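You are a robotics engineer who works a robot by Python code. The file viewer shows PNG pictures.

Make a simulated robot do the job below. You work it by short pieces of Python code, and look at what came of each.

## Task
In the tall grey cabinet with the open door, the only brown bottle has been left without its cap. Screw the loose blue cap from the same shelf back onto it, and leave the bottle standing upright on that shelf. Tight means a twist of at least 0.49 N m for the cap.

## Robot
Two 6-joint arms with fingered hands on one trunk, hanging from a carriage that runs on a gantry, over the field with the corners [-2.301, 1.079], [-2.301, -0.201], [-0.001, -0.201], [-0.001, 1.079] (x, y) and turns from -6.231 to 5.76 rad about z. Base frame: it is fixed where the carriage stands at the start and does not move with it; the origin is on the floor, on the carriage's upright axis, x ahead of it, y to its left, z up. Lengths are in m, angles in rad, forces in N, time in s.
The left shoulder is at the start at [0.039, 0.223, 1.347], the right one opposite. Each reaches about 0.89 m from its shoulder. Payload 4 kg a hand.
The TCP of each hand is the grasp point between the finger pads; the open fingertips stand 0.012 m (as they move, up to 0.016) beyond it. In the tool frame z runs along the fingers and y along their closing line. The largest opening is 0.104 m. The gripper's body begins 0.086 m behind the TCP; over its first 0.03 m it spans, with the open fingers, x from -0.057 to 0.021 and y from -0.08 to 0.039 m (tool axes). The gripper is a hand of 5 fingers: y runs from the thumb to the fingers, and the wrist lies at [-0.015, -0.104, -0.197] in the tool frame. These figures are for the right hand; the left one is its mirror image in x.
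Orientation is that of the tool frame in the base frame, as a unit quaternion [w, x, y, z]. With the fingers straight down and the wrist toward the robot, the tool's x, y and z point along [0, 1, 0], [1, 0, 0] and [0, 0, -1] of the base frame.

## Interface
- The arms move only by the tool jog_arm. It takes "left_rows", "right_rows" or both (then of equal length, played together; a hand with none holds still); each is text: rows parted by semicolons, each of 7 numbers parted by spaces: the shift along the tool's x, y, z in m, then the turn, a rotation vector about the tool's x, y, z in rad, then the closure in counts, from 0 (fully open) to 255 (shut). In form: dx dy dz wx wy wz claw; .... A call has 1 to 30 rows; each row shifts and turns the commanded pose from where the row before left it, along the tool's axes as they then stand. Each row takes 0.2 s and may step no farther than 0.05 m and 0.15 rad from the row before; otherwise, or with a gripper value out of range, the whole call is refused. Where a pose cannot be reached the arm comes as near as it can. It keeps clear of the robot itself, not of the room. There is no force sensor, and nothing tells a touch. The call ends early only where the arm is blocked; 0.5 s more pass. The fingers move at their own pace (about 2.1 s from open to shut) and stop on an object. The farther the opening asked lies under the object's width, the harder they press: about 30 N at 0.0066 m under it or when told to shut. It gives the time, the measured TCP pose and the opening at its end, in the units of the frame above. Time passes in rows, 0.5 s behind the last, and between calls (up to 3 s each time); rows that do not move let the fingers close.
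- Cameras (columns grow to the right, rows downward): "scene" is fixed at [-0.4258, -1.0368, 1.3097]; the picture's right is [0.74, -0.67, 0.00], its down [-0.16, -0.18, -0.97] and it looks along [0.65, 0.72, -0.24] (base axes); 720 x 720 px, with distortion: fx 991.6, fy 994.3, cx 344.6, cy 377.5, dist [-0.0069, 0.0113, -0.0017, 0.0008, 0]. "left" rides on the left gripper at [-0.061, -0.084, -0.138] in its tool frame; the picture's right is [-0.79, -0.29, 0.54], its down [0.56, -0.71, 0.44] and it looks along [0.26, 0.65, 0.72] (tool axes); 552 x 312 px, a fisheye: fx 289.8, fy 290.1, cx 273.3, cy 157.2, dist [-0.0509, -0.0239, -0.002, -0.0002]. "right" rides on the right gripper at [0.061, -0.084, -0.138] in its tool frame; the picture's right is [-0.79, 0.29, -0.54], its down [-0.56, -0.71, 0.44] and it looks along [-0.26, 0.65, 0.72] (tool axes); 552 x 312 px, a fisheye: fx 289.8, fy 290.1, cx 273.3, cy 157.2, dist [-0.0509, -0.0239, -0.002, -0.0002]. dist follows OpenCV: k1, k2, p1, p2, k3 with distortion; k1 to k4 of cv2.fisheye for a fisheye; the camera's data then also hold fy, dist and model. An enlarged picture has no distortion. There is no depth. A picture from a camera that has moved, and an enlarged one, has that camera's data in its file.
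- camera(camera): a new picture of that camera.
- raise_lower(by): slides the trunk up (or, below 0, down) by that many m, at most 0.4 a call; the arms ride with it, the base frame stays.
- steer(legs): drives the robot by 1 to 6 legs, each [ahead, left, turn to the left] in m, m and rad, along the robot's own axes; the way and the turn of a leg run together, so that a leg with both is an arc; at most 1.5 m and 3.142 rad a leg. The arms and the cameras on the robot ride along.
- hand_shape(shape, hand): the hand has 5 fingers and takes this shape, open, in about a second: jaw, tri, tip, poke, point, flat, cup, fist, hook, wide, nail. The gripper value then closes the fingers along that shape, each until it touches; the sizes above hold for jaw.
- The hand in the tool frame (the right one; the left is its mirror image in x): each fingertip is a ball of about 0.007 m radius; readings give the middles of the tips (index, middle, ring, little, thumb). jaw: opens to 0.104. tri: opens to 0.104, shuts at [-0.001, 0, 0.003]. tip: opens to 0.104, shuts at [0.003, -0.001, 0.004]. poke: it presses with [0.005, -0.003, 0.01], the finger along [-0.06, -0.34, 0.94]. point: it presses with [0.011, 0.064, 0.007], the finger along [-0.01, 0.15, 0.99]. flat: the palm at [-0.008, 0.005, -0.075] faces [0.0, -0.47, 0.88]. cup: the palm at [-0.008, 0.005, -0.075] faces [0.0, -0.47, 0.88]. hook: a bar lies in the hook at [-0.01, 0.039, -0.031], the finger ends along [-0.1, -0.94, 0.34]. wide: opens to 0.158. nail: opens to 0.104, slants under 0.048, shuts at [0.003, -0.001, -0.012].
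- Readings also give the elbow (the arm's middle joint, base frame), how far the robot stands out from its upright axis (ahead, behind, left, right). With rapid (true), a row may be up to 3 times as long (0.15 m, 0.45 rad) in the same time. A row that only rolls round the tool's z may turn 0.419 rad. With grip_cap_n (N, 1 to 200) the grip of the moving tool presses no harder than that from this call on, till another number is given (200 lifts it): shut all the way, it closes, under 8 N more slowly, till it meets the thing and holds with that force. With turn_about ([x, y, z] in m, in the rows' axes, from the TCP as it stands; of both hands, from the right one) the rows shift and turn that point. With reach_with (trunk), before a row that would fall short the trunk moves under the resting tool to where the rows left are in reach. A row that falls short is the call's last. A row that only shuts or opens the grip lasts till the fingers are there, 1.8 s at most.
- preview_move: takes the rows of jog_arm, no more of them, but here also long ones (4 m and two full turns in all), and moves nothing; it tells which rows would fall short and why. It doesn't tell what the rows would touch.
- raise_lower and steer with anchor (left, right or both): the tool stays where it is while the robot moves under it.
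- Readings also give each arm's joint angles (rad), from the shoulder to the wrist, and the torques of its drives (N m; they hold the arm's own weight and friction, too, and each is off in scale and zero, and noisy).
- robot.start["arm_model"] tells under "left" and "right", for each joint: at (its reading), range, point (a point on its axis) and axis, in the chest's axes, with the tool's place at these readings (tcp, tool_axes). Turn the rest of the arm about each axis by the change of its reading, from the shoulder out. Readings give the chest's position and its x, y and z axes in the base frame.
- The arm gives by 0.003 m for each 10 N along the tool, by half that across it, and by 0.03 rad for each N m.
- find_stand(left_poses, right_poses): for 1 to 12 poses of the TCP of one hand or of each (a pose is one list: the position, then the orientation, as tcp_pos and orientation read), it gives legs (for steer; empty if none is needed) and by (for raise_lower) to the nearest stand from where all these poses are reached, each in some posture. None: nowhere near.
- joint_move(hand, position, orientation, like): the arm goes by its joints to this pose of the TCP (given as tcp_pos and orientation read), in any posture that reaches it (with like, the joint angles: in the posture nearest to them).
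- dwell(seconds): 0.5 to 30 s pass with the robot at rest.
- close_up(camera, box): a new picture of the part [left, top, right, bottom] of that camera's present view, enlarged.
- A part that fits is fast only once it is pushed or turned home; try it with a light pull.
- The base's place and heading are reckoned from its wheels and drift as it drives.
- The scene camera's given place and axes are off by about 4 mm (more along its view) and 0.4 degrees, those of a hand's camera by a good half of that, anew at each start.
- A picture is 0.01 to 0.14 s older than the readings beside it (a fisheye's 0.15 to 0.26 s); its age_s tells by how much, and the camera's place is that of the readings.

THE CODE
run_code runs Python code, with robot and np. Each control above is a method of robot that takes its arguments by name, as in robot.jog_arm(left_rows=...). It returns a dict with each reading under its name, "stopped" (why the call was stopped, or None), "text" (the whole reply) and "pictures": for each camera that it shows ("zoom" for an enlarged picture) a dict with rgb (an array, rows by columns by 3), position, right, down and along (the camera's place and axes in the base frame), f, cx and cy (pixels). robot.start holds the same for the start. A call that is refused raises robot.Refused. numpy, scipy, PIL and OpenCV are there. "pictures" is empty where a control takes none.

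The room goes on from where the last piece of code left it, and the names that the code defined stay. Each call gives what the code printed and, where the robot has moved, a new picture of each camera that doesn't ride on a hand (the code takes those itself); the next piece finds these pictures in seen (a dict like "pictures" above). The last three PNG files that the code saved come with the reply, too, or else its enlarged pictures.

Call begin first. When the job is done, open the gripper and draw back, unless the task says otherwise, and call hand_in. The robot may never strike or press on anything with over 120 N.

Request:
begin()

```text
The code runs in /workdir/runs/start0.
time: 0.0
left_tcp_pos: [0.5164, 0.2227, 0.9867]
left_orientation: [0.0, 0.706, 0.708, 0.0]
left_gripper_width: 0.104
left_shape: jaw
left_fingertips: [[-0.0108, 0.0581, 0.0034], [0.0101, 0.0592, 0.0037], [0.031, 0.0591, -0.0003], [0.0551, 0.0552, -0.0182], [-0.0003, -0.0593, 0.0018]]
left_joint angles: [0.244, -0.19, 0.0, 1.976, -0.176, -1.567, -0.073]
left_joint torques: [11.12, -2.36, 0.03, 7.61, -0.49, 0.49, 0.01]
left_elbow: [0.151, 0.1592, 1.0259]
right_tcp_pos: [0.4698, -0.2201, 1.1291]
right_orientation: [0.0, 0.707, 0.707, 0.0]
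right_gripper_width: 0.1037
right_shape: jaw
right_fingertips: [[0.0112, 0.0576, 0.0032], [-0.0095, 0.0585, 0.0039], [-0.0307, 0.0595, -0.0003], [-0.0546, 0.0548, -0.0182], [-0.0001, -0.0587, 0.0015]]
right_joint angles: [0.489, 0.401, 0.0, 2.215, -2.702, 2.005, -2.88]
right_joint torques: [15.48, 3.51, -0.3, 2.99, 0.14, -0.76, 0.08]
right_elbow: [0.2152, -0.3569, 1.0769]
trunk travel left (down, up): [-0.52, 0.28]
robot x, y, heading: [-0.0031, -0.0012, 0.006]
stands out: [0.592, 0.094, 0.288, 0.426]
chest position: [0.0009, -0.0001, 1.3464]
chest axes: [[1.0, 0.0, 0.0], [0.0, 1.0, 0.0], [0.0, 0.0, 1.0]]
at 0 s; pictures: scene
```

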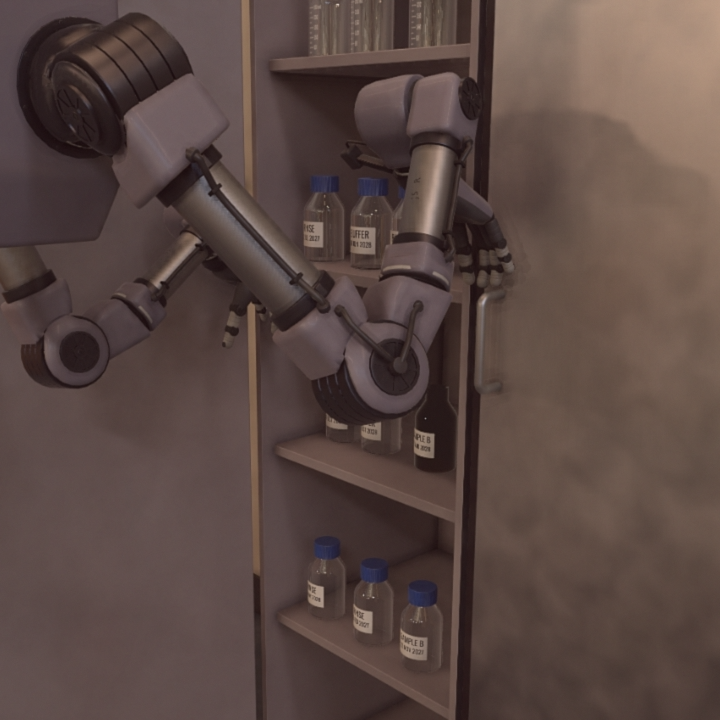

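```python
import numpy as np, json
from PIL import Image
print({k:(v if k not in('pictures','text') else None) for k,v in robot.start.items()})
for c in ['left','right']:
    r=robot.camera(camera=c)
    p=r['pictures'][c]
    print({k:v for k,v in p.items() if k!='rgb'})
    Image.fromarray(p['rgb']).resize((1104,624),Image.LANCZOS).save(c+'.png')
print({k:v for k,v in robot.start['pictures']['scene'].items() if k!='rgb'})
r=robot.close_up(camera='scene',box=[300,330,500,530])
Image.fromarray(r['pictures']['zoom']['rgb']).save('z.png')
print({k:v for k,v in r['pictures']['zoom'].items() if k!='rgb'})
```

```text
{'stopped': None, 'text': None, 'time': 0.0, 'left_tcp_pos': [0.5164, 0.2227, 0.9867], 'left_orientation': [0.0, 0.706, 0.708, 0.0], 'left_gripper_width': 0.104, 'left_shape': 'jaw', 'left_fingertips': [[-0.0108, 0.0581, 0.0034], [0.0101, 0.0592, 0.0037], [0.031, 0.0591, -0.0003], [0.0551, 0.0552, -0.0182], [-0.0003, -0.0593, 0.0018]], 'left_joint angles': [0.244, -0.19, 0.0, 1.976, -0.176, -1.567, -0.073], 'left_joint torques': [11.12, -2.36, 0.03, 7.61, -0.49, 0.49, 0.01], 'left_elbow': [0.151, 0.1592, 1.0259], 'right_tcp_pos': [0.4698, -0.2201, 1.1291], 'right_orientation': [0.0, 0.707, 0.707, 0.0], 'right_gripper_width': 0.1037, 'right_shape': 'jaw', 'right_fingertips': [[0.0112, 0.0576, 0.0032], [-0.0095, 0.0585, 0.0039], [-0.0307, 0.0595, -0.0003], [-0.0546, 0.0548, -0.0182], [-0.0001, -0.0587, 0.0015]], 'right_joint angles': [0.489, 0.401, 0.0, 2.215, -2.702, 2.005, -2.88], 'right_joint torques': [15.48, 3.51, -0.3, 2.99, 0.14, -0.76, 0.08], 'right_elbow': [0.2152, -0.3569, 1.0769], 'trunk travel left (down, up)': [-0.52, 0.28], 'robot x, y, heading': [-0.0031, -0.0012, 0.006], 'stands out': [0.592, 0.094, 0.288, 0.426], 'chest position': [0.0009, -0.0001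, 1.3464], 'chest axes': [[1.0, 0.0, 0.0], [0.0, 1.0, 0.0], [0.0, 0.0, 1.0]], 'pictures': None, 'arm_model': {'left': {'at': [0.24382, -0.18989, 0.0, 1.97571, -0.17558, -1.56713, -0.074], 'range': [[-1.15192, 2.96706], [-0.40143, 2.56563], [0.0, 0.0], [0.03491, 2.51327], [-2.86234, 2.86234], [-2.00713, 2.00713], [-3.00197, 3.00197]], 'point': [[0.04, 0.1524, 0.0], [0.04, 0.223, 0.0], [0.0645, 0.2035, -0.0984], [0.1509, 0.158, -0.3206], [0.248, 0.1601, -0.2852], [0.412, 0.2381, -0.1625], [0.4451, 0.2382, -0.2065]], 'axis': [[0.0, -1.0, 0.0], [0.9704, 0.0, 0.2414], [0.0, 0.0, 0.0], [-0.0456, -0.982, 0.1832], [-0.7986, -0.0744, -0.5973], [0.0599, -0.9972, 0.0441], [-0.6018, -0.0008, 0.7986]], 'slides': [False, False, False, False, False, False, False], 'tcp': [0.5165, 0.2233, -0.3598], 'tool_axes': [[-0.0009, 1.0, 0.0004], [1.0, 0.0009, 0.0], [0.0, 0.0004, -1.0]]}, 'right': {'at': [0.48887, 0.40125, 0.0, 2.21535, -2.70229, 2.00573, -2.87997], 'range': [[-1.15192, 2.96706], [-0.40143, 2.56563], [0.0, 0.0], [0.03491, 2.51327], [-2.86234, 2.86234], [-2.00713, 2.00713], [-3.00197, 3.00197]], 'point': [[0.04, -0.1523, 0.0], [0.04, -0.223, 0.0], [0.0846, -0.2633, -0.0839], [0.2155, -0.3574, -0.2654], [0.2861, -0.3437, -0.1912], [0.3669, -0.2339, -0.0195], [0.4, -0.2339, -0.0635]], 'axis': [[0.0, -1.0, 0.0], [-0.8829, 0.0, -0.4696], [0.0, 0.0, 0.0], [-0.1834, -0.9206, 0.3448], [0.446, 0.2347, 0.8637], [-0.2065, 0.966, -0.1558], [0.6019, -0.0001, -0.7986]], 'slides': [False, False, False, False, False, False, False], 'tcp': [0.4713, -0.219, -0.2168], 'tool_axes': [[0.0, 1.0, -0.0002], [1.0, 0.0, 0.0001], [0.0001, -0.0002, -1.0]]}}}
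{'position': array([0.4335, 0.1623, 1.1247]), 'right': array([-0.2881, -0.7889, -0.5428]), 'down': array([-0.7066,  0.5577, -0.4355]), 'along': array([ 0.6463,  0.2581, -0.7181]), 'f': 289.8, 'cx': 273.3, 'cy': 157.2, 'fy': 290.1, 'dist': array([-0.0509, -0.0239, -0.002 , -0.0002]), 'model': 'fisheye', 'age_s': 0.207}
{'position': array([ 0.3859, -0.1583,  1.2675]), 'right': array([ 0.2895, -0.7889,  0.5419]), 'down': array([-0.7062, -0.5582, -0.4355]), 'along': array([ 0.6461, -0.2567, -0.7188]), 'f': 289.8, 'cx': 273.3, 'cy': 157.2, 'fy': 290.1, 'dist': array([-0.0509, -0.0239, -0.002 , -0.0002]), 'model': 'fisheye', 'age_s': 0.205}
{'position': array([-0.4258, -1.0368,  1.3097]), 'right': array([ 0.7428, -0.6695,  0.    ]), 'down': array([-0.1625, -0.1803, -0.9701]), 'along': array([ 0.6495,  0.7206, -0.2427]), 'f': 991.6, 'cx': 344.6, 'cy': 377.5, 'fy': 994.3, 'dist': array([-0.0069,  0.0113, -0.0017,  0.0008,  0.    ]), 'model': 'radial', 'age_s': 0.087}
{'position': array([-0.4258, -1.0368,  1.3097]), 'right': array([ 0.7428, -0.6695,  0.    ]), 'down': array([-0.1625, -0.1803, -0.9701]), 'along': array([ 0.6495,  0.7206, -0.2427]), 'f': 3567.3, 'cx': 160.6, 'cy': 171.2, 'age_s': 0.087}
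at 0 s; pictures: left.png, right.png, z.png
```

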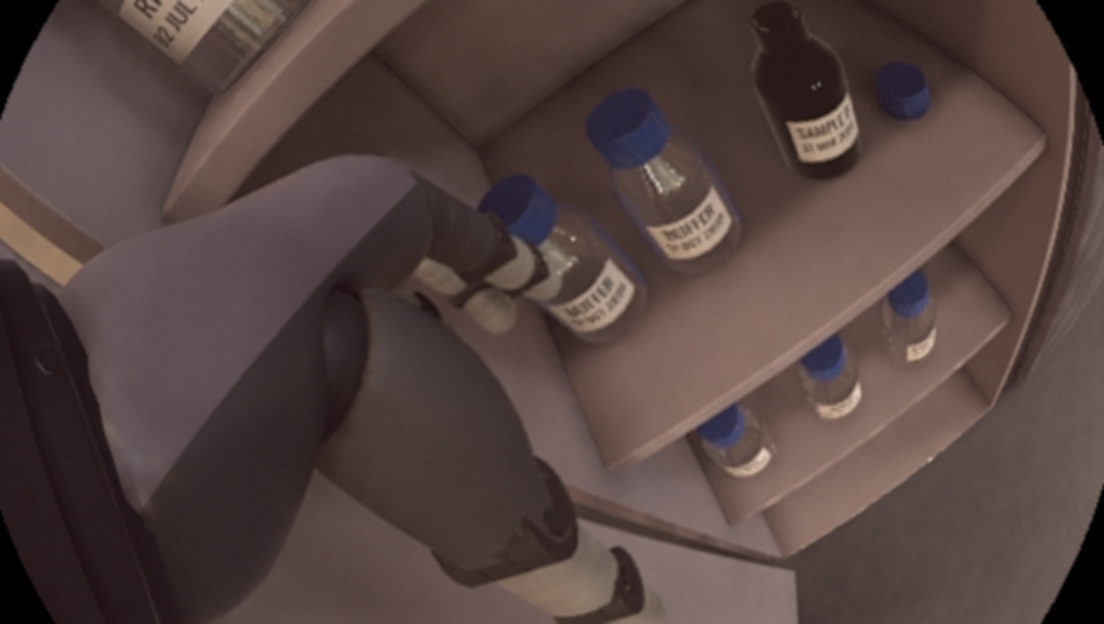

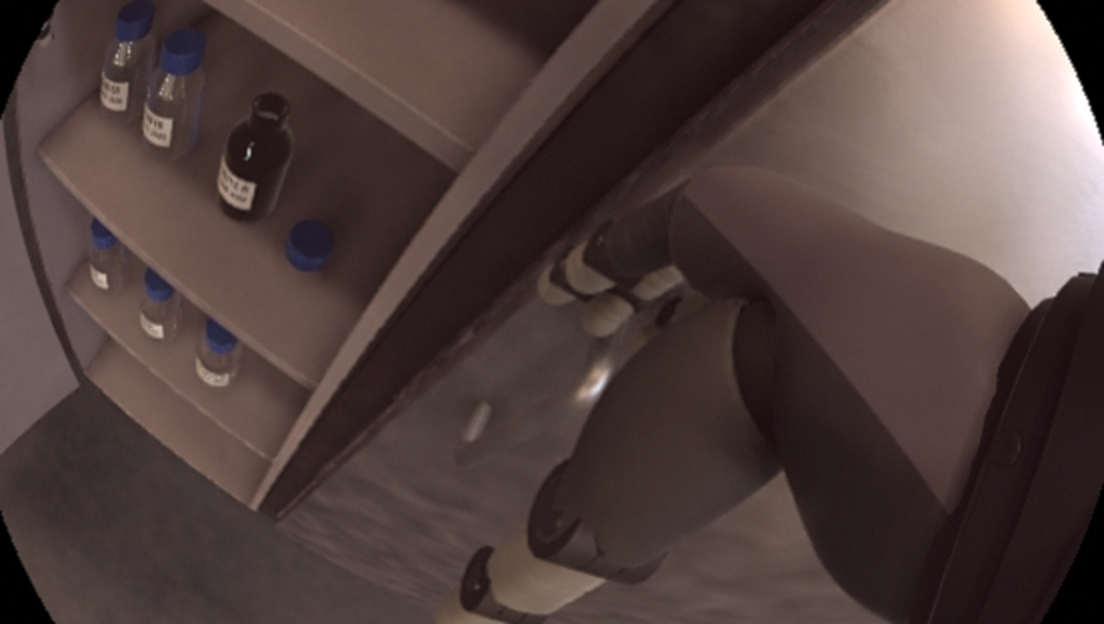

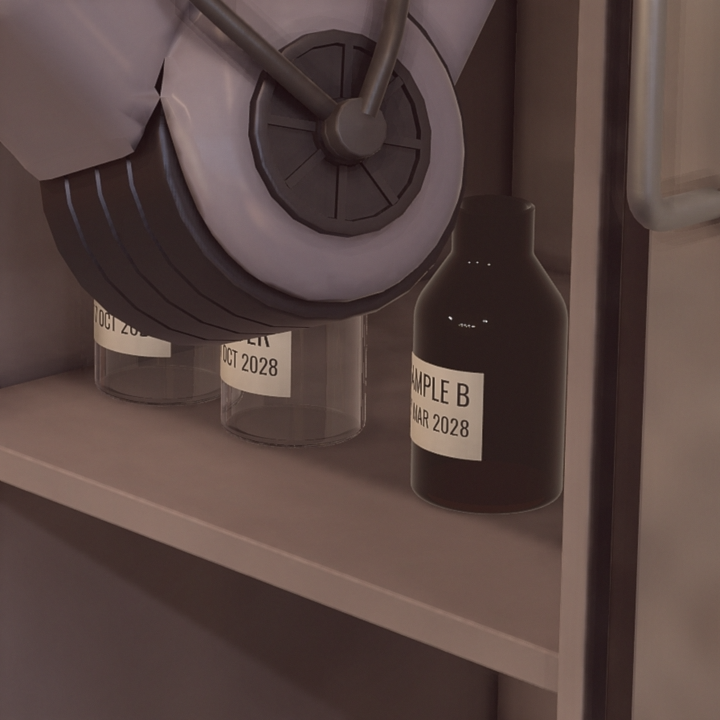

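```python
import cv2
from scipy.spatial.transform import Rotation as Rot
def camR(p): return np.array([p['right'],p['down'],p['along']]).T
def ray(p,u,v):
    fy=p.get('fy',p['f'])
    K=np.array([[p['f'],0,p['cx']],[0,fy,p['cy']],[0,0,1]])
    pt=np.array([[[u,v]]],float)
    m=p.get('model')
    if m=='fisheye': x=cv2.fisheye.undistortPoints(pt,K,np.array(p['dist']))[0,0]
    elif m=='radial': x=cv2.undistortPoints(pt,K,np.array(p['dist']))[0,0]
    else: x=np.array([(u-p['cx'])/p['f'],(v-p['cy'])/fy])
    d=camR(p)@np.array([x[0],x[1],1]); return np.array(p['position']),d/np.linalg.norm(d)
def proj(p,X):
    X=np.atleast_2d(np.array(X,float)); c=(X-np.array(p['position']))@camR(p)
    fy=p.get('fy',p['f']); m=p.get('model')
    if m=='fisheye':
        r=np.hypot(c[:,0],c[:,1]); th=np.arctan2(r,c[:,2]); k=p['dist']
        td=th*(1+k[0]*th**2+k[1]*th**4+k[2]*th**6+k[3]*th**8)
        x=c[:,0]/np.maximum(r,1e-9)*td; y=c[:,1]/np.maximum(r,1e-9)*td
    else:
        x=c[:,0]/c[:,2]; y=c[:,1]/c[:,2]
        if m=='radial':
            k1,k2,p1,p2,k3=p['dist']; r2=x*x+y*y; s=1+k1*r2+k2*r2**2+k3*r2**3
            x,y=x*s+2*p1*x*y+p2*(r2+2*x*x), y*s+p1*(r2+2*y*y)+2*p2*x*y
    return np.stack([p['f']*x+p['cx'],fy*y+p['cy']],1)
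def tri(*rays):
    A=np.zeros((3,3));b=np.zeros(3)
    for o,d in rays:
        M=np.eye(3)-np.outer(d,d);A+=M;b+=M@o
    X=np.linalg.solve(A,b)
    return X.round(4),[round(float(np.linalg.norm(np.cross(X-o,d))),4) for o,d in rays]
def hit(r,ax,val):
    o,d=r; return (o+d*(val-o[ax])/d[ax]).round(4)
L0=robot.camera(camera='left')['pictures']['left'];R0=robot.camera(camera='right')['pictures']['right'];S0=robot.start['pictures']['scene']
Z0=r['pictures']['zoom']
h=lambda p,u,v: ray(p,(u+.5)/2-.5,(v+.5)/2-.5)
print('mouth',tri(h(L0,776,15),h(R0,271,105),ray(Z0,495,203)))
print('cap top',tri(h(L0,902,80),h(R0,311,238)))
print('cap2 top',tri(h(L0,622,115),h(R0,185,42)))
print('cap1 top',tri(h(L0,512,198),h(R0,137,12)))
print('shelf FL',tri(h(L0,606,460),h(R0,39,148),ray(S0,275,446)))
print('shelf FR',hit(h(L0,1043,137),2,0.84),hit(h(R0,318,383),2,0.84))
print('shelf lower FL',tri(h(L0,730,520),h(R0,66,288),ray(S0,277,612)))
```

```text
mouth (array([0.7251, 0.0193, 0.9074]), [0.0018, 0.0041, 0.0031])
cap top (array([ 0.7084, -0.07  ,  0.8029]), [0.0005, 0.0005])
cap2 top (array([0.7188, 0.145 , 0.9156]), [0.0001, 0.0001])
cap1 top (array([0.7125, 0.2286, 0.9191]), [0.0002, 0.0002])
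shelf FL (array([0.6044, 0.2916, 0.7668]), [0.0041, 0.0043, 0.0015])
shelf FR [ 0.5683 -0.0929  0.84  ] [ 0.571  -0.1551  0.84  ]
shelf lower FL (array([0.601 , 0.2897, 0.4452]), [0.0041, 0.0042, 0.0004])
at 0 s; pictures: none, as the robot has not moved
```

```python
print('shelf FR',hit(h(L0,1043,137),2,0.775),hit(h(R0,318,383),2,0.775))
print('upper shelf FL',hit(ray(S0,270,58),0,0.603),hit(ray(S0,270,72),0,0.603))
for (u,v) in [(275,446),(277,456),(455,508),(455,522),(470,43),(470,60),(315,262),(463,290),(463,304),(277,612),(449,706)]:
    print((u,v),hit(ray(S0,u,v),0,0.603))
zs={}
for c,box in [('left',[350,0,490,100]),('right',[90,35,200,145])]:
    r=robot.close_up(camera=c,box=box); zs[c]=r['pictures']['zoom']
    Image.fromarray(zs[c]['rgb']).save('z'+c+'.png'); print(zs[c]['rgb'].shape,{k:v for k,v in zs[c].items() if k!='rgb'})
```

```text
shelf FR [ 0.5991 -0.1512  0.775 ] [ 0.5992 -0.1547  0.775 ]
upper shelf FL [0.603  0.2838 1.4192] [0.603  0.2844 1.3978]
(275, 446) [0.603  0.2887 0.7663]
(277, 456) [0.603  0.2835 0.749 ]
(455, 508) [ 0.603  -0.1361  0.774 ]
(455, 522) [ 0.603  -0.1369  0.7524]
(470, 43) [ 0.603  -0.1386  1.417 ]
(470, 60) [ 0.603  -0.1394  1.396 ]
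(315, 262) [0.603  0.1756 1.1026]
(463, 290) [ 0.603  -0.1391  1.0945]
(463, 304) [ 0.603  -0.1399  1.0751]
(277, 612) [0.603  0.2919 0.4433]
(449, 706) [ 0.603  -0.1356  0.4489]
(552, 552, 3) {'position': array([0.4335, 0.1623, 1.1247]), 'right': array([-0.2881, -0.7889, -0.5428]), 'down': array([-0.7066,  0.5577, -0.4355]), 'along': array([ 0.6463,  0.2581, -0.7181]), 'f': 559.7, 'cx': -154.9, 'cy': 589.7, 'age_s': 0.207}
(552, 552, 3) {'position': array([ 0.3859, -0.1583,  1.2675]), 'right': array([ 0.2895, -0.7889,  0.5419]), 'down': array([-0.7062, -0.5582, -0.4355]), 'along': array([ 0.6461, -0.2567, -0.7188]), 'f': 942.3, 'cx': 796.5, 'cy': 561.6, 'age_s': 0.205}
at 0 s; pictures: zleft.png, zright.png
```

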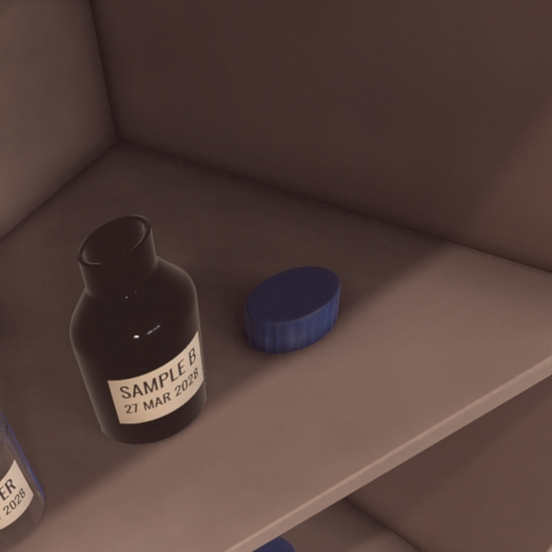

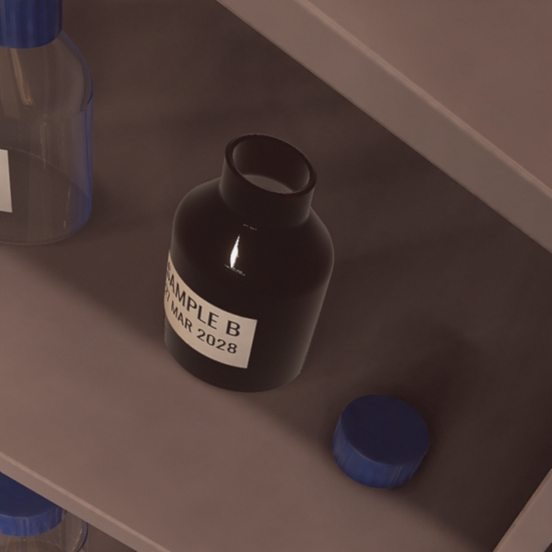

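```python
from scipy.optimize import least_squares
ZL,ZR=zs['left'],zs['right']
def crop(p,box,s,name):
    im=Image.fromarray(p['rgb']).crop(box); a=np.array(im).astype(float); a=255*(a/255)**0.6
    Image.fromarray(a.astype('uint8')).resize(((box[2]-box[0])*s,(box[3]-box[1])*s),Image.BICUBIC).save(name)
def circ(c,r,n=90,ax=(0,0,1)):
    ax=np.array(ax,float);ax/=np.linalg.norm(ax);a=np.cross(ax,[1,0.1,0]);a/=np.linalg.norm(a);b=np.cross(ax,a)
    t=np.linspace(0,2*np.pi,n);return np.array(c)+r*(np.outer(np.cos(t),a)+np.outer(np.sin(t),b))
def over(p,curves,name=None,s=2,g=0.6,box=None):
    a=(255*(p['rgb']/255.)**g).astype('uint8')
    x0=y0=0
    if box: x0,y0=box[:2]; a=a[box[1]:box[3],box[0]:box[2]]
    a=cv2.resize(a,None,fx=s,fy=s,interpolation=cv2.INTER_CUBIC)
    for C in curves:
        uv=(proj(p,C)-[x0,y0]+.5)*s-.5
        for u,v in uv:
            if abs(u)<5000 and abs(v)<5000: cv2.circle(a,(int(round(u)),int(round(v))),1,(0,255,0),-1)
    if name: Image.fromarray(a).save(name)
    return a
m=tri(ray(ZL,115,240),ray(ZR,271,165));print(m)
c=tri(ray(ZL,293,294),ray(ZR,386,426));print(c)
m=m[0];c=c[0]
cur=[circ(m,0.02),circ([m[0],m[1],0.777],0.035),circ([m[0],m[1],0.865],0.035),circ(c,0.0235),circ([c[0],c[1],0.777],0.0235)]
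over(ZL,cur,'a.png');over(ZR,cur,'b.png');over(Z0,cur,'c.png',s=1)
print('door')
for z in [0.0,0.05,0.1]:
    print(z,hit(h(R0,80,385),2,z),hit(h(R0,0,455),2,z),hit(h(L0,785,557),2,z),hit(h(L0,797,571),2,z),hit(h(L0,799,620),2,z))
print('handle',tri(ray(S0,480,390),h(R0,478,425)))
```

```text
(array([0.7196, 0.0201, 0.9107]), [0.0005, 0.0005])
(array([ 0.7096, -0.0712,  0.8024]), [0.0003, 0.0003])
door
0.0 [0.5585 0.3361 0.    ] [0.2533 0.4469 0.    ] [0.59   0.3061 0.    ] [0.5514 0.2969 0.    ] [0.4574 0.3325 0.    ]
0.05 [0.5517 0.3166 0.05  ] [0.2585 0.423  0.05  ] [0.583  0.2997 0.05  ] [0.5462 0.2909 0.05  ] [0.4563 0.325  0.05  ]
0.1 [0.5449 0.2971 0.1   ] [0.2638 0.3991 0.1   ] [0.5761 0.2933 0.1   ] [0.5409 0.2849 0.1   ] [0.4553 0.3174 0.1   ]
handle (array([ 0.5331, -0.2406,  0.9877]), [0.0059, 0.0059])
at 0 s; pictures: a.png, b.png, c.png
```

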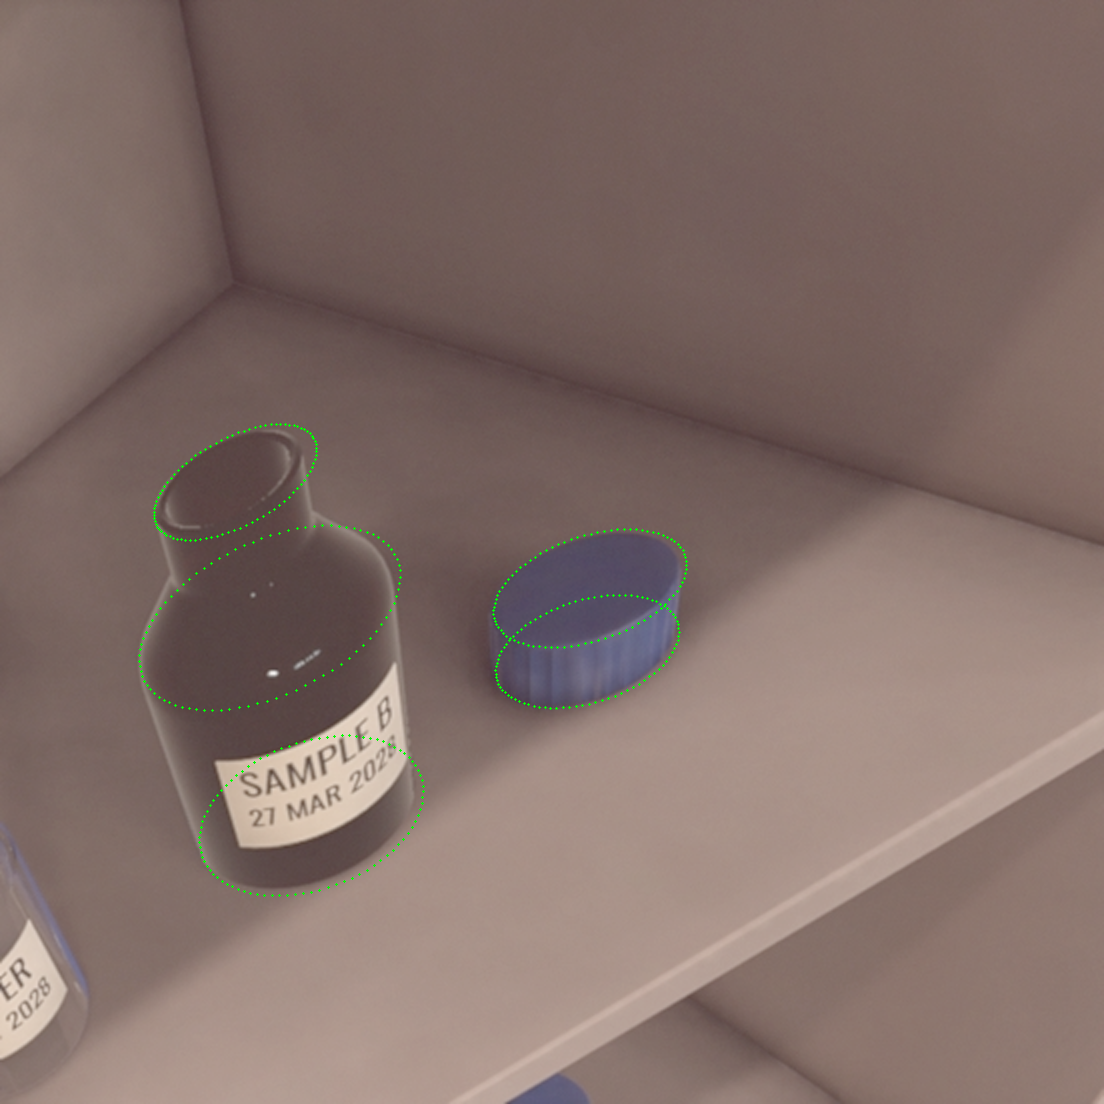

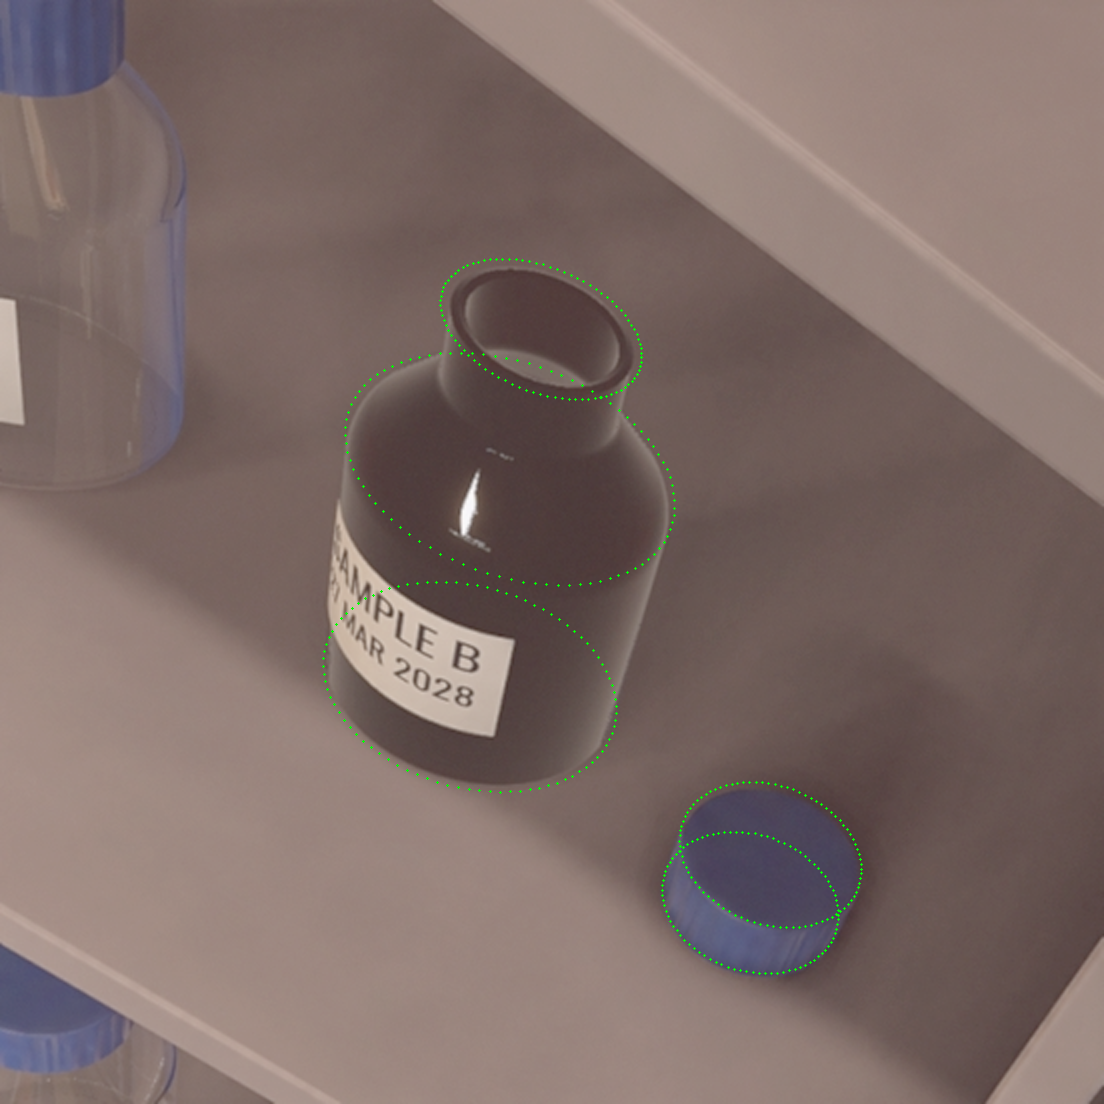

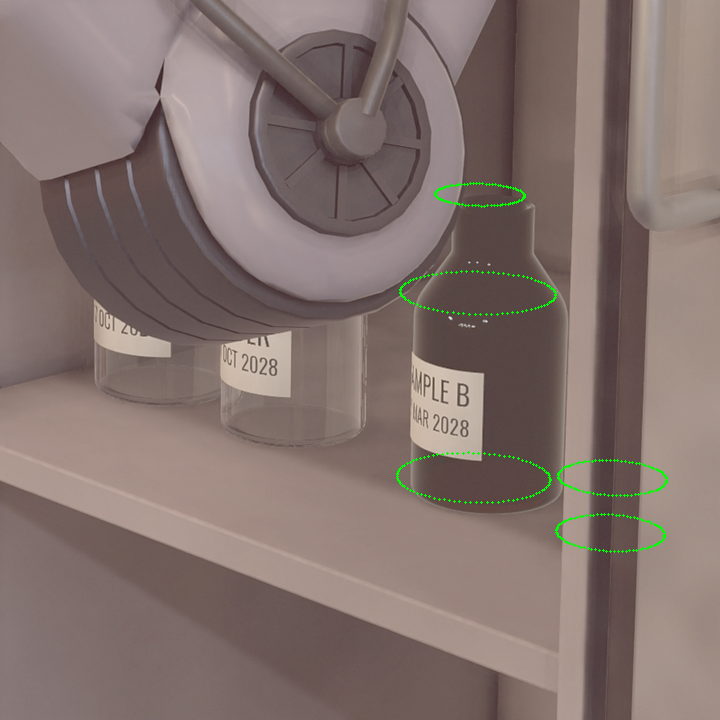

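```python
AM=robot.start['arm_model']
def rotm(a,t):
    a=np.array(a,float);a=a/np.linalg.norm(a);K=np.array([[0,-a[2],a[1]],[a[2],0,-a[0]],[-a[1],a[0],0]])
    return np.eye(3)+np.sin(t)*K+(1-np.cos(t))*K@K
def fk(side,q,chest=np.zeros(3),full=False):
    M=AM[side];R=np.eye(3);t=np.array(chest,float);pts=[];axs=[]
    for i in range(7):
        p=np.array(M['point'][i]);pts.append(R@p+t);axs.append(R@np.array(M['axis'][i]))
        if i==2: continue
        Ri=rotm(M['axis'][i],q[i]-M['at'][i]);t=t+R@(p-Ri@p);R=R@Ri
    T=np.array(M['tool_axes']).T
    P=R@np.array(M['tcp'])+t
    if full: return P,R@T,np.array(pts),np.array(axs)
    return P,R@T
IDX=[0,1,3,4,5,6]
def jac(side,q,chest):
    P,R,pts,axs=fk(side,q,chest,True)
    return np.array([np.r_[np.cross(axs[i],P-pts[i]),axs[i]] for i in IDX]).T,P,R
def ik(side,P,R,q0,chest,it=60):
    q=np.array(q0,float);rg=np.array(AM[side]['range'])
    for k in range(it):
        J,p,r=jac(side,q,chest)
        e=np.r_[P-p,0.25*Rot.from_matrix(R@r.T).as_rotvec()];J=J.copy();J[3:]*=0.25
        if np.linalg.norm(e)<1e-4:break
        dq=J.T@np.linalg.solve(J@J.T+1e-4*np.eye(6),e);dq*=min(1,0.4/max(np.abs(dq).max(),1e-9))
        q[IDX]+=dq;q=np.clip(q,rg[:,0],rg[:,1])
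    return q,np.linalg.norm(e)
def margin(side,q):
    rg=np.array(AM[side]['range']);return np.minimum(q-rg[:,0],rg[:,1]-q)[IDX].min()
def allik(side,P,R,chest,n=25):
    rg=np.array(AM[side]['range']);out=[];rs=np.random.RandomState(0)
    for k in range(n):
        q,e=ik(side,np.array(P,float),R,rs.uniform(rg[:,0],rg[:,1]),chest)
        if e<1e-3 and not any(np.abs(q-o).max()<0.05 for o in out): out.append(q)
    return out
def Rz(d): return rotm([0,0,1],np.radians(d))
def Ry(d): return rotm([0,1,0],np.radians(d))
def Rx(d): return rotm([1,0,0],np.radians(d))
DOWN=np.array([[0,1,0],[1,0,0],[0,0,-1.]]).T
SIDE=np.array([[0,0,-1],[0,1,0],[1,0,0.]]).T
np.set_printoptions(precision=3,suppress=True,linewidth=160)
for cz in [1.25,1.15,1.05,0.95]:
    ch=np.array([0.001,0,cz]);print('chest',cz)
    for nm,side,P,R in [('bottle yaw0','left',[0.72,0.02,0.845],SIDE),('bottle yaw-15','left',[0.72,0.02,0.845],Rz(-15)@SIDE),('cap','right',[0.71,-0.071,0.792],DOWN),('cap yaw-20','right',[0.71,-0.071,0.792],Rz(-20)@DOWN)]:
        for q in allik(side,P,R,ch,12):
            pts=fk(side,q,ch,True)[2]
            print(' ',nm,q,'m %.2f'%margin(side,q),'elb',pts[3],'wr',pts[5])
```

```text
chest 1.25
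  cap [ 0.809 -0.323  0.     0.597 -0.442 -0.819  0.367] m 0.08 elb [ 0.298 -0.114  1.047] wr [ 0.606 -0.086  0.989]
  cap yaw-20 [ 0.88  -0.353  0.     0.389 -0.761 -0.853  0.949] m 0.05 elb [ 0.309 -0.104  1.068] wr [ 0.607 -0.049  0.989]
chest 1.15
  bottle yaw-15 [ 0.501 -0.396  0.     0.735 -2.258 -0.733 -2.713] m 0.01 elb [0.22  0.09  0.886] wr [ 0.502 -0.03   0.83 ]
  cap [ 0.807 -0.366  0.     0.929 -0.4   -1.134  0.239] m 0.04 elb [ 0.294 -0.1    0.95 ] wr [ 0.606 -0.086  0.989]
chest 1.05
  cap [ 0.912 -0.392  0.     1.066 -0.385 -1.369  0.19 ] m 0.01 elb [ 0.311 -0.092  0.879] wr [ 0.606 -0.086  0.989]
chest 0.95
  cap [ 1.083 -0.396  0.     1.084 -0.357 -1.554  0.181] m 0.01 elb [ 0.336 -0.09   0.828] wr [ 0.606 -0.086  0.989]
at 0 s; pictures: none, as the robot has not moved
```

```python
import time
t0=time.time()
def yawrange(side,P,R0,q0,ch,mm=0.08):
    res=[]
    for s in (1,-1):
        q=q0.copy();y=0
        while abs(y)<200:
            q2,e=ik(side,P,Rz(y+s*10)@R0,q,ch,20)
            if e>1e-3 or margin(side,q2)<mm or np.abs(q2-q).max()>0.6:break
            q=q2;y+=s*10
        res.append(y)
    return res
ch=np.zeros(3)
for x in [0.3,0.38,0.46]:
  for y in [0.05,0,-0.06,-0.12]:
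    for z in [-0.25,-0.35,-0.45]:
        P=np.array([x,y,z]);R0_=Rz(60)@DOWN
        q,e=ik('right',P,R0_,[0.3,0.2,0,1.6,0.3,-1.2,0],ch)
        s=''
        if e<1e-3: s=str([60+a for a in yawrange('right',P,R0_,q,ch)])
        Pl=P-[0,0,0.06];ok=[]
        for yw in [-30,-45,-60,-75,-90,-105]:
            best=-1
            for seed in ([0.2,0,0,1.6,-1.5,-0.3,2.9],[0.2,0,0,1.6,1.5,0.3,0],[0.2,0,0,1.6,-1.5,-0.3,-2.9],[0.2,0,0,1.6,-1.5,0.3,2.5],[0.2,0,0,1.6,1.5,-0.3,0]):
                ql,e=ik('left',Pl,Rz(yw)@SIDE,seed,ch,30)
                if e<1e-3: best=max(best,margin('left',ql))
            if best>0.05: ok.append(yw)
        print(x,y,z,s,ok)
print(time.time()-t0)
```

```text
0.3 0.05 -0.25  [-75, -90, -105]
0.3 0.05 -0.35  [-45, -60, -75, -90, -105]
0.3 0.05 -0.45  [-60, -75, -90, -105]
0.3 0 -0.25  [-75, -90, -105]
0.3 0 -0.35  [-60, -75, -90, -105]
0.3 0 -0.45  [-45, -60, -75, -90, -105]
0.3 -0.06 -0.25  []
0.3 -0.06 -0.35  [-90, -105]
0.3 -0.06 -0.45  [-60, -75, -90, -105]
0.3 -0.12 -0.25  []
0.3 -0.12 -0.35  [-105]
0.3 -0.12 -0.45 [60, 60] [-90, -105]
0.38 0.05 -0.25  [-60, -75, -90, -105]
0.38 0.05 -0.35  [-45, -60, -75, -90, -105]
0.38 0.05 -0.45  [-45, -60, -75, -90, -105]
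0.38 0 -0.25  [-75, -90, -105]
0.38 0 -0.35  [-75, -90, -105]
0.38 0 -0.45  [-45, -60, -75, -90, -105]
0.38 -0.06 -0.25  [-105]
0.38 -0.06 -0.35  [-90, -105]
0.38 -0.06 -0.45  [-45, -60, -75, -90, -105]
0.38 -0.12 -0.25  []
0.38 -0.12 -0.35  [-105]
0.38 -0.12 -0.45 [80, 60] [-75, -90, -105]
0.46 0.05 -0.25  [-60, -75, -90, -105]
0.46 0.05 -0.35  [-45, -60, -75, -90, -105]
0.46 0.05 -0.45  [-45, -60, -75, -90, -105]
0.46 0 -0.25  [-90, -105]
0.46 0 -0.35  [-60, -75, -90, -105]
0.46 0 -0.45  [-45, -60, -75, -90, -105]
0.46 -0.06 -0.25  [-105]
0.46 -0.06 -0.35  [-75, -90, -105]
0.46 -0.06 -0.45  [-60, -75, -90, -105]
0.46 -0.12 -0.25  []
0.46 -0.12 -0.35 [60, 60] [-90, -105]
0.46 -0.12 -0.45 [90, 40] [-60, -75, -90, -105]
41.08362817764282
at 0 s; pictures: none, as the robot has not moved
```

```python
def fkb(side,Q):
    M=AM[side];n=len(Q);R=np.tile(np.eye(3),(n,1,1));t=np.zeros((n,3));pts=[];axs=[]
    for i in IDX:
        p=np.array(M['point'][i]);a=np.array(M['axis'][i]);a=a/np.linalg.norm(a)
        pts.append(R@p+t);axs.append(R@a)
        K=np.array([[0,-a[2],a[1]],[a[2],0,-a[0]],[-a[1],a[0],0]]);d=(Q[:,i]-M['at'][i])[:,None,None]
        Ri=np.eye(3)+np.sin(d)*K+(1-np.cos(d))*(K@K)
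        t=t+np.einsum('nij,nj->ni',R,p-Ri@p);R=R@Ri
    return R@np.array(M['tcp'])+t,R@np.array(M['tool_axes']).T,np.stack(pts,1),np.stack(axs,1)
def ikb(side,P,Rt,Q0,it=40):
    Q=np.array(Q0,float).copy();rg=np.array(AM[side]['range'])
    for k in range(it):
        p,r,pts,axs=fkb(side,Q)
        e=np.concatenate([P-p,0.25*Rot.from_matrix(Rt@r.transpose(0,2,1)).as_rotvec()],1)
        J=np.concatenate([np.cross(axs,p[:,None]-pts),0.25*axs],2).transpose(0,2,1)
        dq=np.einsum('nji,nj->ni',J,np.linalg.solve(J@J.transpose(0,2,1)+1e-4*np.eye(6),e[...,None])[...,0])
        dq*=np.minimum(1,0.5/np.maximum(np.abs(dq).max(1),1e-9))[:,None]
        Q[:,IDX]+=dq;Q=np.clip(Q,rg[:,0],rg[:,1])
    mg=np.minimum(Q-rg[:,0],rg[:,1]-Q)[:,IDX].min(1)
    return Q,np.linalg.norm(e,axis=1),mg
def reach(side,Ps,Rs,seeds):
    n=len(Ps);best=np.full(n,-1.);BQ=np.zeros((n,7))
    for s in seeds:
        Q,e,mg=ikb(side,np.array(Ps),np.array(Rs),np.tile(s,(n,1)))
        mg[e>1e-3]=-1;u=mg>best;best[u]=mg[u];BQ[u]=Q[u]
    return best,BQ
t0=time.time()
yaws=list(range(-60,151,15));lyaws=[-15,-30,-45,-60,-75,-90,-105]
grid=[(x,y,z) for z in [-0.4,-0.48,-0.56] for x in [0.3,0.38,0.46] for y in [0,-0.06,-0.12,-0.18]]
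b,BQ=reach('right',[g for g in grid for y in yaws],[Rz(y)@DOWN for g in grid for y in yaws],[[0.3,0.1,0,1.3,0.3,-1.2,0],[0.3,0.1,0,1.3,1.2,-1.2,-1.2]])
b2,BQ2=reach('right',[g for g in grid for y in yaws],[Rz(y)@DOWN for g in grid for y in yaws],[[0.3,0.1,0,1.3,-2.5,1.2,-2.5],[0.3,0.1,0,1.3,-1.8,1.2,2]])
bl,BL=reach('left',[np.array(g)-[0,0,0.06] for g in grid for y in lyaws],[Rz(y)@SIDE for g in grid for y in lyaws],[[0.2,0,0,1.3,-1.5,-0.3,2.9],[0.2,0,0,1.3,1.5,0.3,0],[0.2,0,0,1.3,-1.5,-0.3,-2.9],[0.2,0,0,1.3,-1.5,0.3,2.5],[0.2,0,0,1.3,1.5,-0.3,0]])
b=b.reshape(len(grid),-1);b2=b2.reshape(len(grid),-1);bl=bl.reshape(len(grid),-1)
print(yaws,lyaws)
f=lambda a:''.join('#' if v>0.1 else '+' if v>0.02 else '.' for v in a)
for g,x,x2,l in zip(grid,b,b2,bl): print(g,f(x),f(x2),f(l))
print(time.time()-t0)
```

```text
[-60, -45, -30, -15, 0, 15, 30, 45, 60, 75, 90, 105, 120, 135, 150] [-15, -30, -45, -60, -75, -90, -105]
(0.3, 0, -0.4) ............... ..........+.... ..+####
(0.3, -0.06, -0.4) ............... .......+##+.... ....+##
(0.3, -0.12, -0.4) ............... ......+####.... ......#
(0.3, -0.18, -0.4) .........+..... .......#####... .......
(0.38, 0, -0.4) ............... .........++.... ..#####
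(0.38, -0.06, -0.4) ............... .......+###.... ....+##
(0.38, -0.12, -0.4) ........+...... ......#####.... .....+#
(0.38, -0.18, -0.4) ......###+..... ......#####+... ......+
(0.46, 0, -0.4) ............... ........+##+... ..#####
(0.46, -0.06, -0.4) ............... .......+###+... ...+###
(0.46, -0.12, -0.4) .......+#+..... ......#####+... .....+#
(0.46, -0.18, -0.4) .....#####..... ......#####+... ......+
(0.3, 0, -0.48) ............... .........+##... ..+####
(0.3, -0.06, -0.48) ............... .......#####... ..+####
(0.3, -0.12, -0.48) ........+#+.... ......######... ...++##
(0.3, -0.18, -0.48) ......#####.... ......######+.. .....++
(0.38, 0, -0.48) ............... ........+###+.. +.+####
(0.38, -0.06, -0.48) ............... .......#####+.. ..+####
(0.38, -0.12, -0.48) .......+##+.... ......######... ...+###
(0.38, -0.18, -0.48) .....+#####.... ......######+.. ....++#
(0.46, 0, -0.48) ............... ........+####+. +..####
(0.46, -0.06, -0.48) ........++#+... .......######+. ...###.
(0.46, -0.12, -0.48) ......+####+... ......######+.. ...###.
(0.46, -0.18, -0.48) ....+######+... .....+######+.. ....+..
(0.3, 0, -0.56) ............... ........####+.. ..+###.
(0.3, -0.06, -0.56) ............... .......######+. ...###.
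(0.3, -0.12, -0.56) .......+####... ......#######+. .......
(0.3, -0.18, -0.56) .....#######... .....+#######+. .......
(0.38, 0, -0.56) ............... ........#####.. ...##..
(0.38, -0.06, -0.56) .........+++++. .......#######. .......
(0.38, -0.12, -0.56) ......+#####+.. ......#######+. .......
(0.38, -0.18, -0.56) ....+#######+.. .....+#######+. .......
(0.46, 0, -0.56) ..........+++++ .......+#####+. .......
(0.46, -0.06, -0.56) .......++#####+ .......#######. .......
(0.46, -0.12, -0.56) .....+########+ ......########+ .......
(0.46, -0.18, -0.56) ..++#########++ .....+########+ .......
2.977921962738037
at 0 s; pictures: none, as the robot has not moved
```

```python
def spheres(side,q,chest=np.zeros(3),Rc=np.eye(3),op=0.104):
    P,R,pts,axs=fk(side,q,np.zeros(3),True);S=[];sg=1 if side=='right' else -1
    def seg(a,b,r,nm,n=6):
        for t in np.linspace(0,1,n):S.append((a+(b-a)*t,r,nm))
    seg(pts[1],pts[1],0.085,'sh',1)
    seg(pts[1],pts[3],0.058,'upper')
    seg(pts[3]-axs[3]*0.02,pts[3]+axs[3]*0.02,0.065,'elbow',2)
    a=axs[4];w0=pts[4]+a*((pts[5]-pts[4])@a)
    seg(pts[3],pts[4],0.055,'fore0',3);seg(pts[4],w0,0.043,'fore')
    u=(pts[5]-w0)/np.linalg.norm(pts[5]-w0)
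    seg(w0-u*0.005,pts[5],0.05,'wrist',3)
    T=lambda x,y,z:P+R@np.array([sg*x,y,z])
    seg(pts[5],T(-0.015,-0.04,-0.112),0.042,'flange',4)
    for x in(-0.04,0.003):
        seg(T(x,-0.03,-0.11),T(x,0.025,-0.075),0.022,'palm',3)
    k=op/2+0.007
    for x,z in((0.011,0),(-0.01,0),(-0.031,0),(-0.051,-0.018)):
        seg(T(x,0.035,-0.07),T(x,0.03+k*0.55,-0.035+z/2),0.011,'fing',3);seg(T(x,0.03+k*0.55,-0.035+z/2),T(x,k,0.003+z),0.009,'fing',3)
    seg(T(0,-0.035,-0.085),T(0,-k,-0.025),0.014,'thumb',3);seg(T(0,-k,-0.025),T(0,-k,0.002),0.009,'thumb',2)
    seg(T(0.061,-0.084,-0.138),T(0.064,-0.092,-0.148),0.022,'cam',2)
    C=np.array([s[0] for s in S])@Rc.T+chest
    return C,np.array([s[1] for s in S]),[s[2] for s in S]
def drawarm(p,st,name,sides=('left','right')):
    a=(255*(p['rgb']/255.)**0.6).astype('uint8').copy()
    for sd in sides:
        C,r,n=spheres(sd,st[sd+'_joint angles'],np.array(st['chest position']),np.array(st['chest axes']).T,st[sd+'_gripper_width'])
        uv=proj(p,C);d=(C-p['position'])@p['along']
        for (u,v),rr,dd in zip(uv,r,d): cv2.circle(a,(int(u),int(v)),int(p['f']*rr/dd),(0,255,0) if sd=='right' else (255,255,0),1)
    Image.fromarray(a).save(name)
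drawarm(S0,robot.start,'a.png')
r=robot.close_up(camera='scene',box=[320,50,560,290]);drawarm(r['pictures']['zoom'],robot.start,'b.png',('right',));Image.fromarray(r['pictures']['zoom']['rgb']).save('c.png')
```

```text
at 0 s; pictures: a.png, b.png, c.png
```

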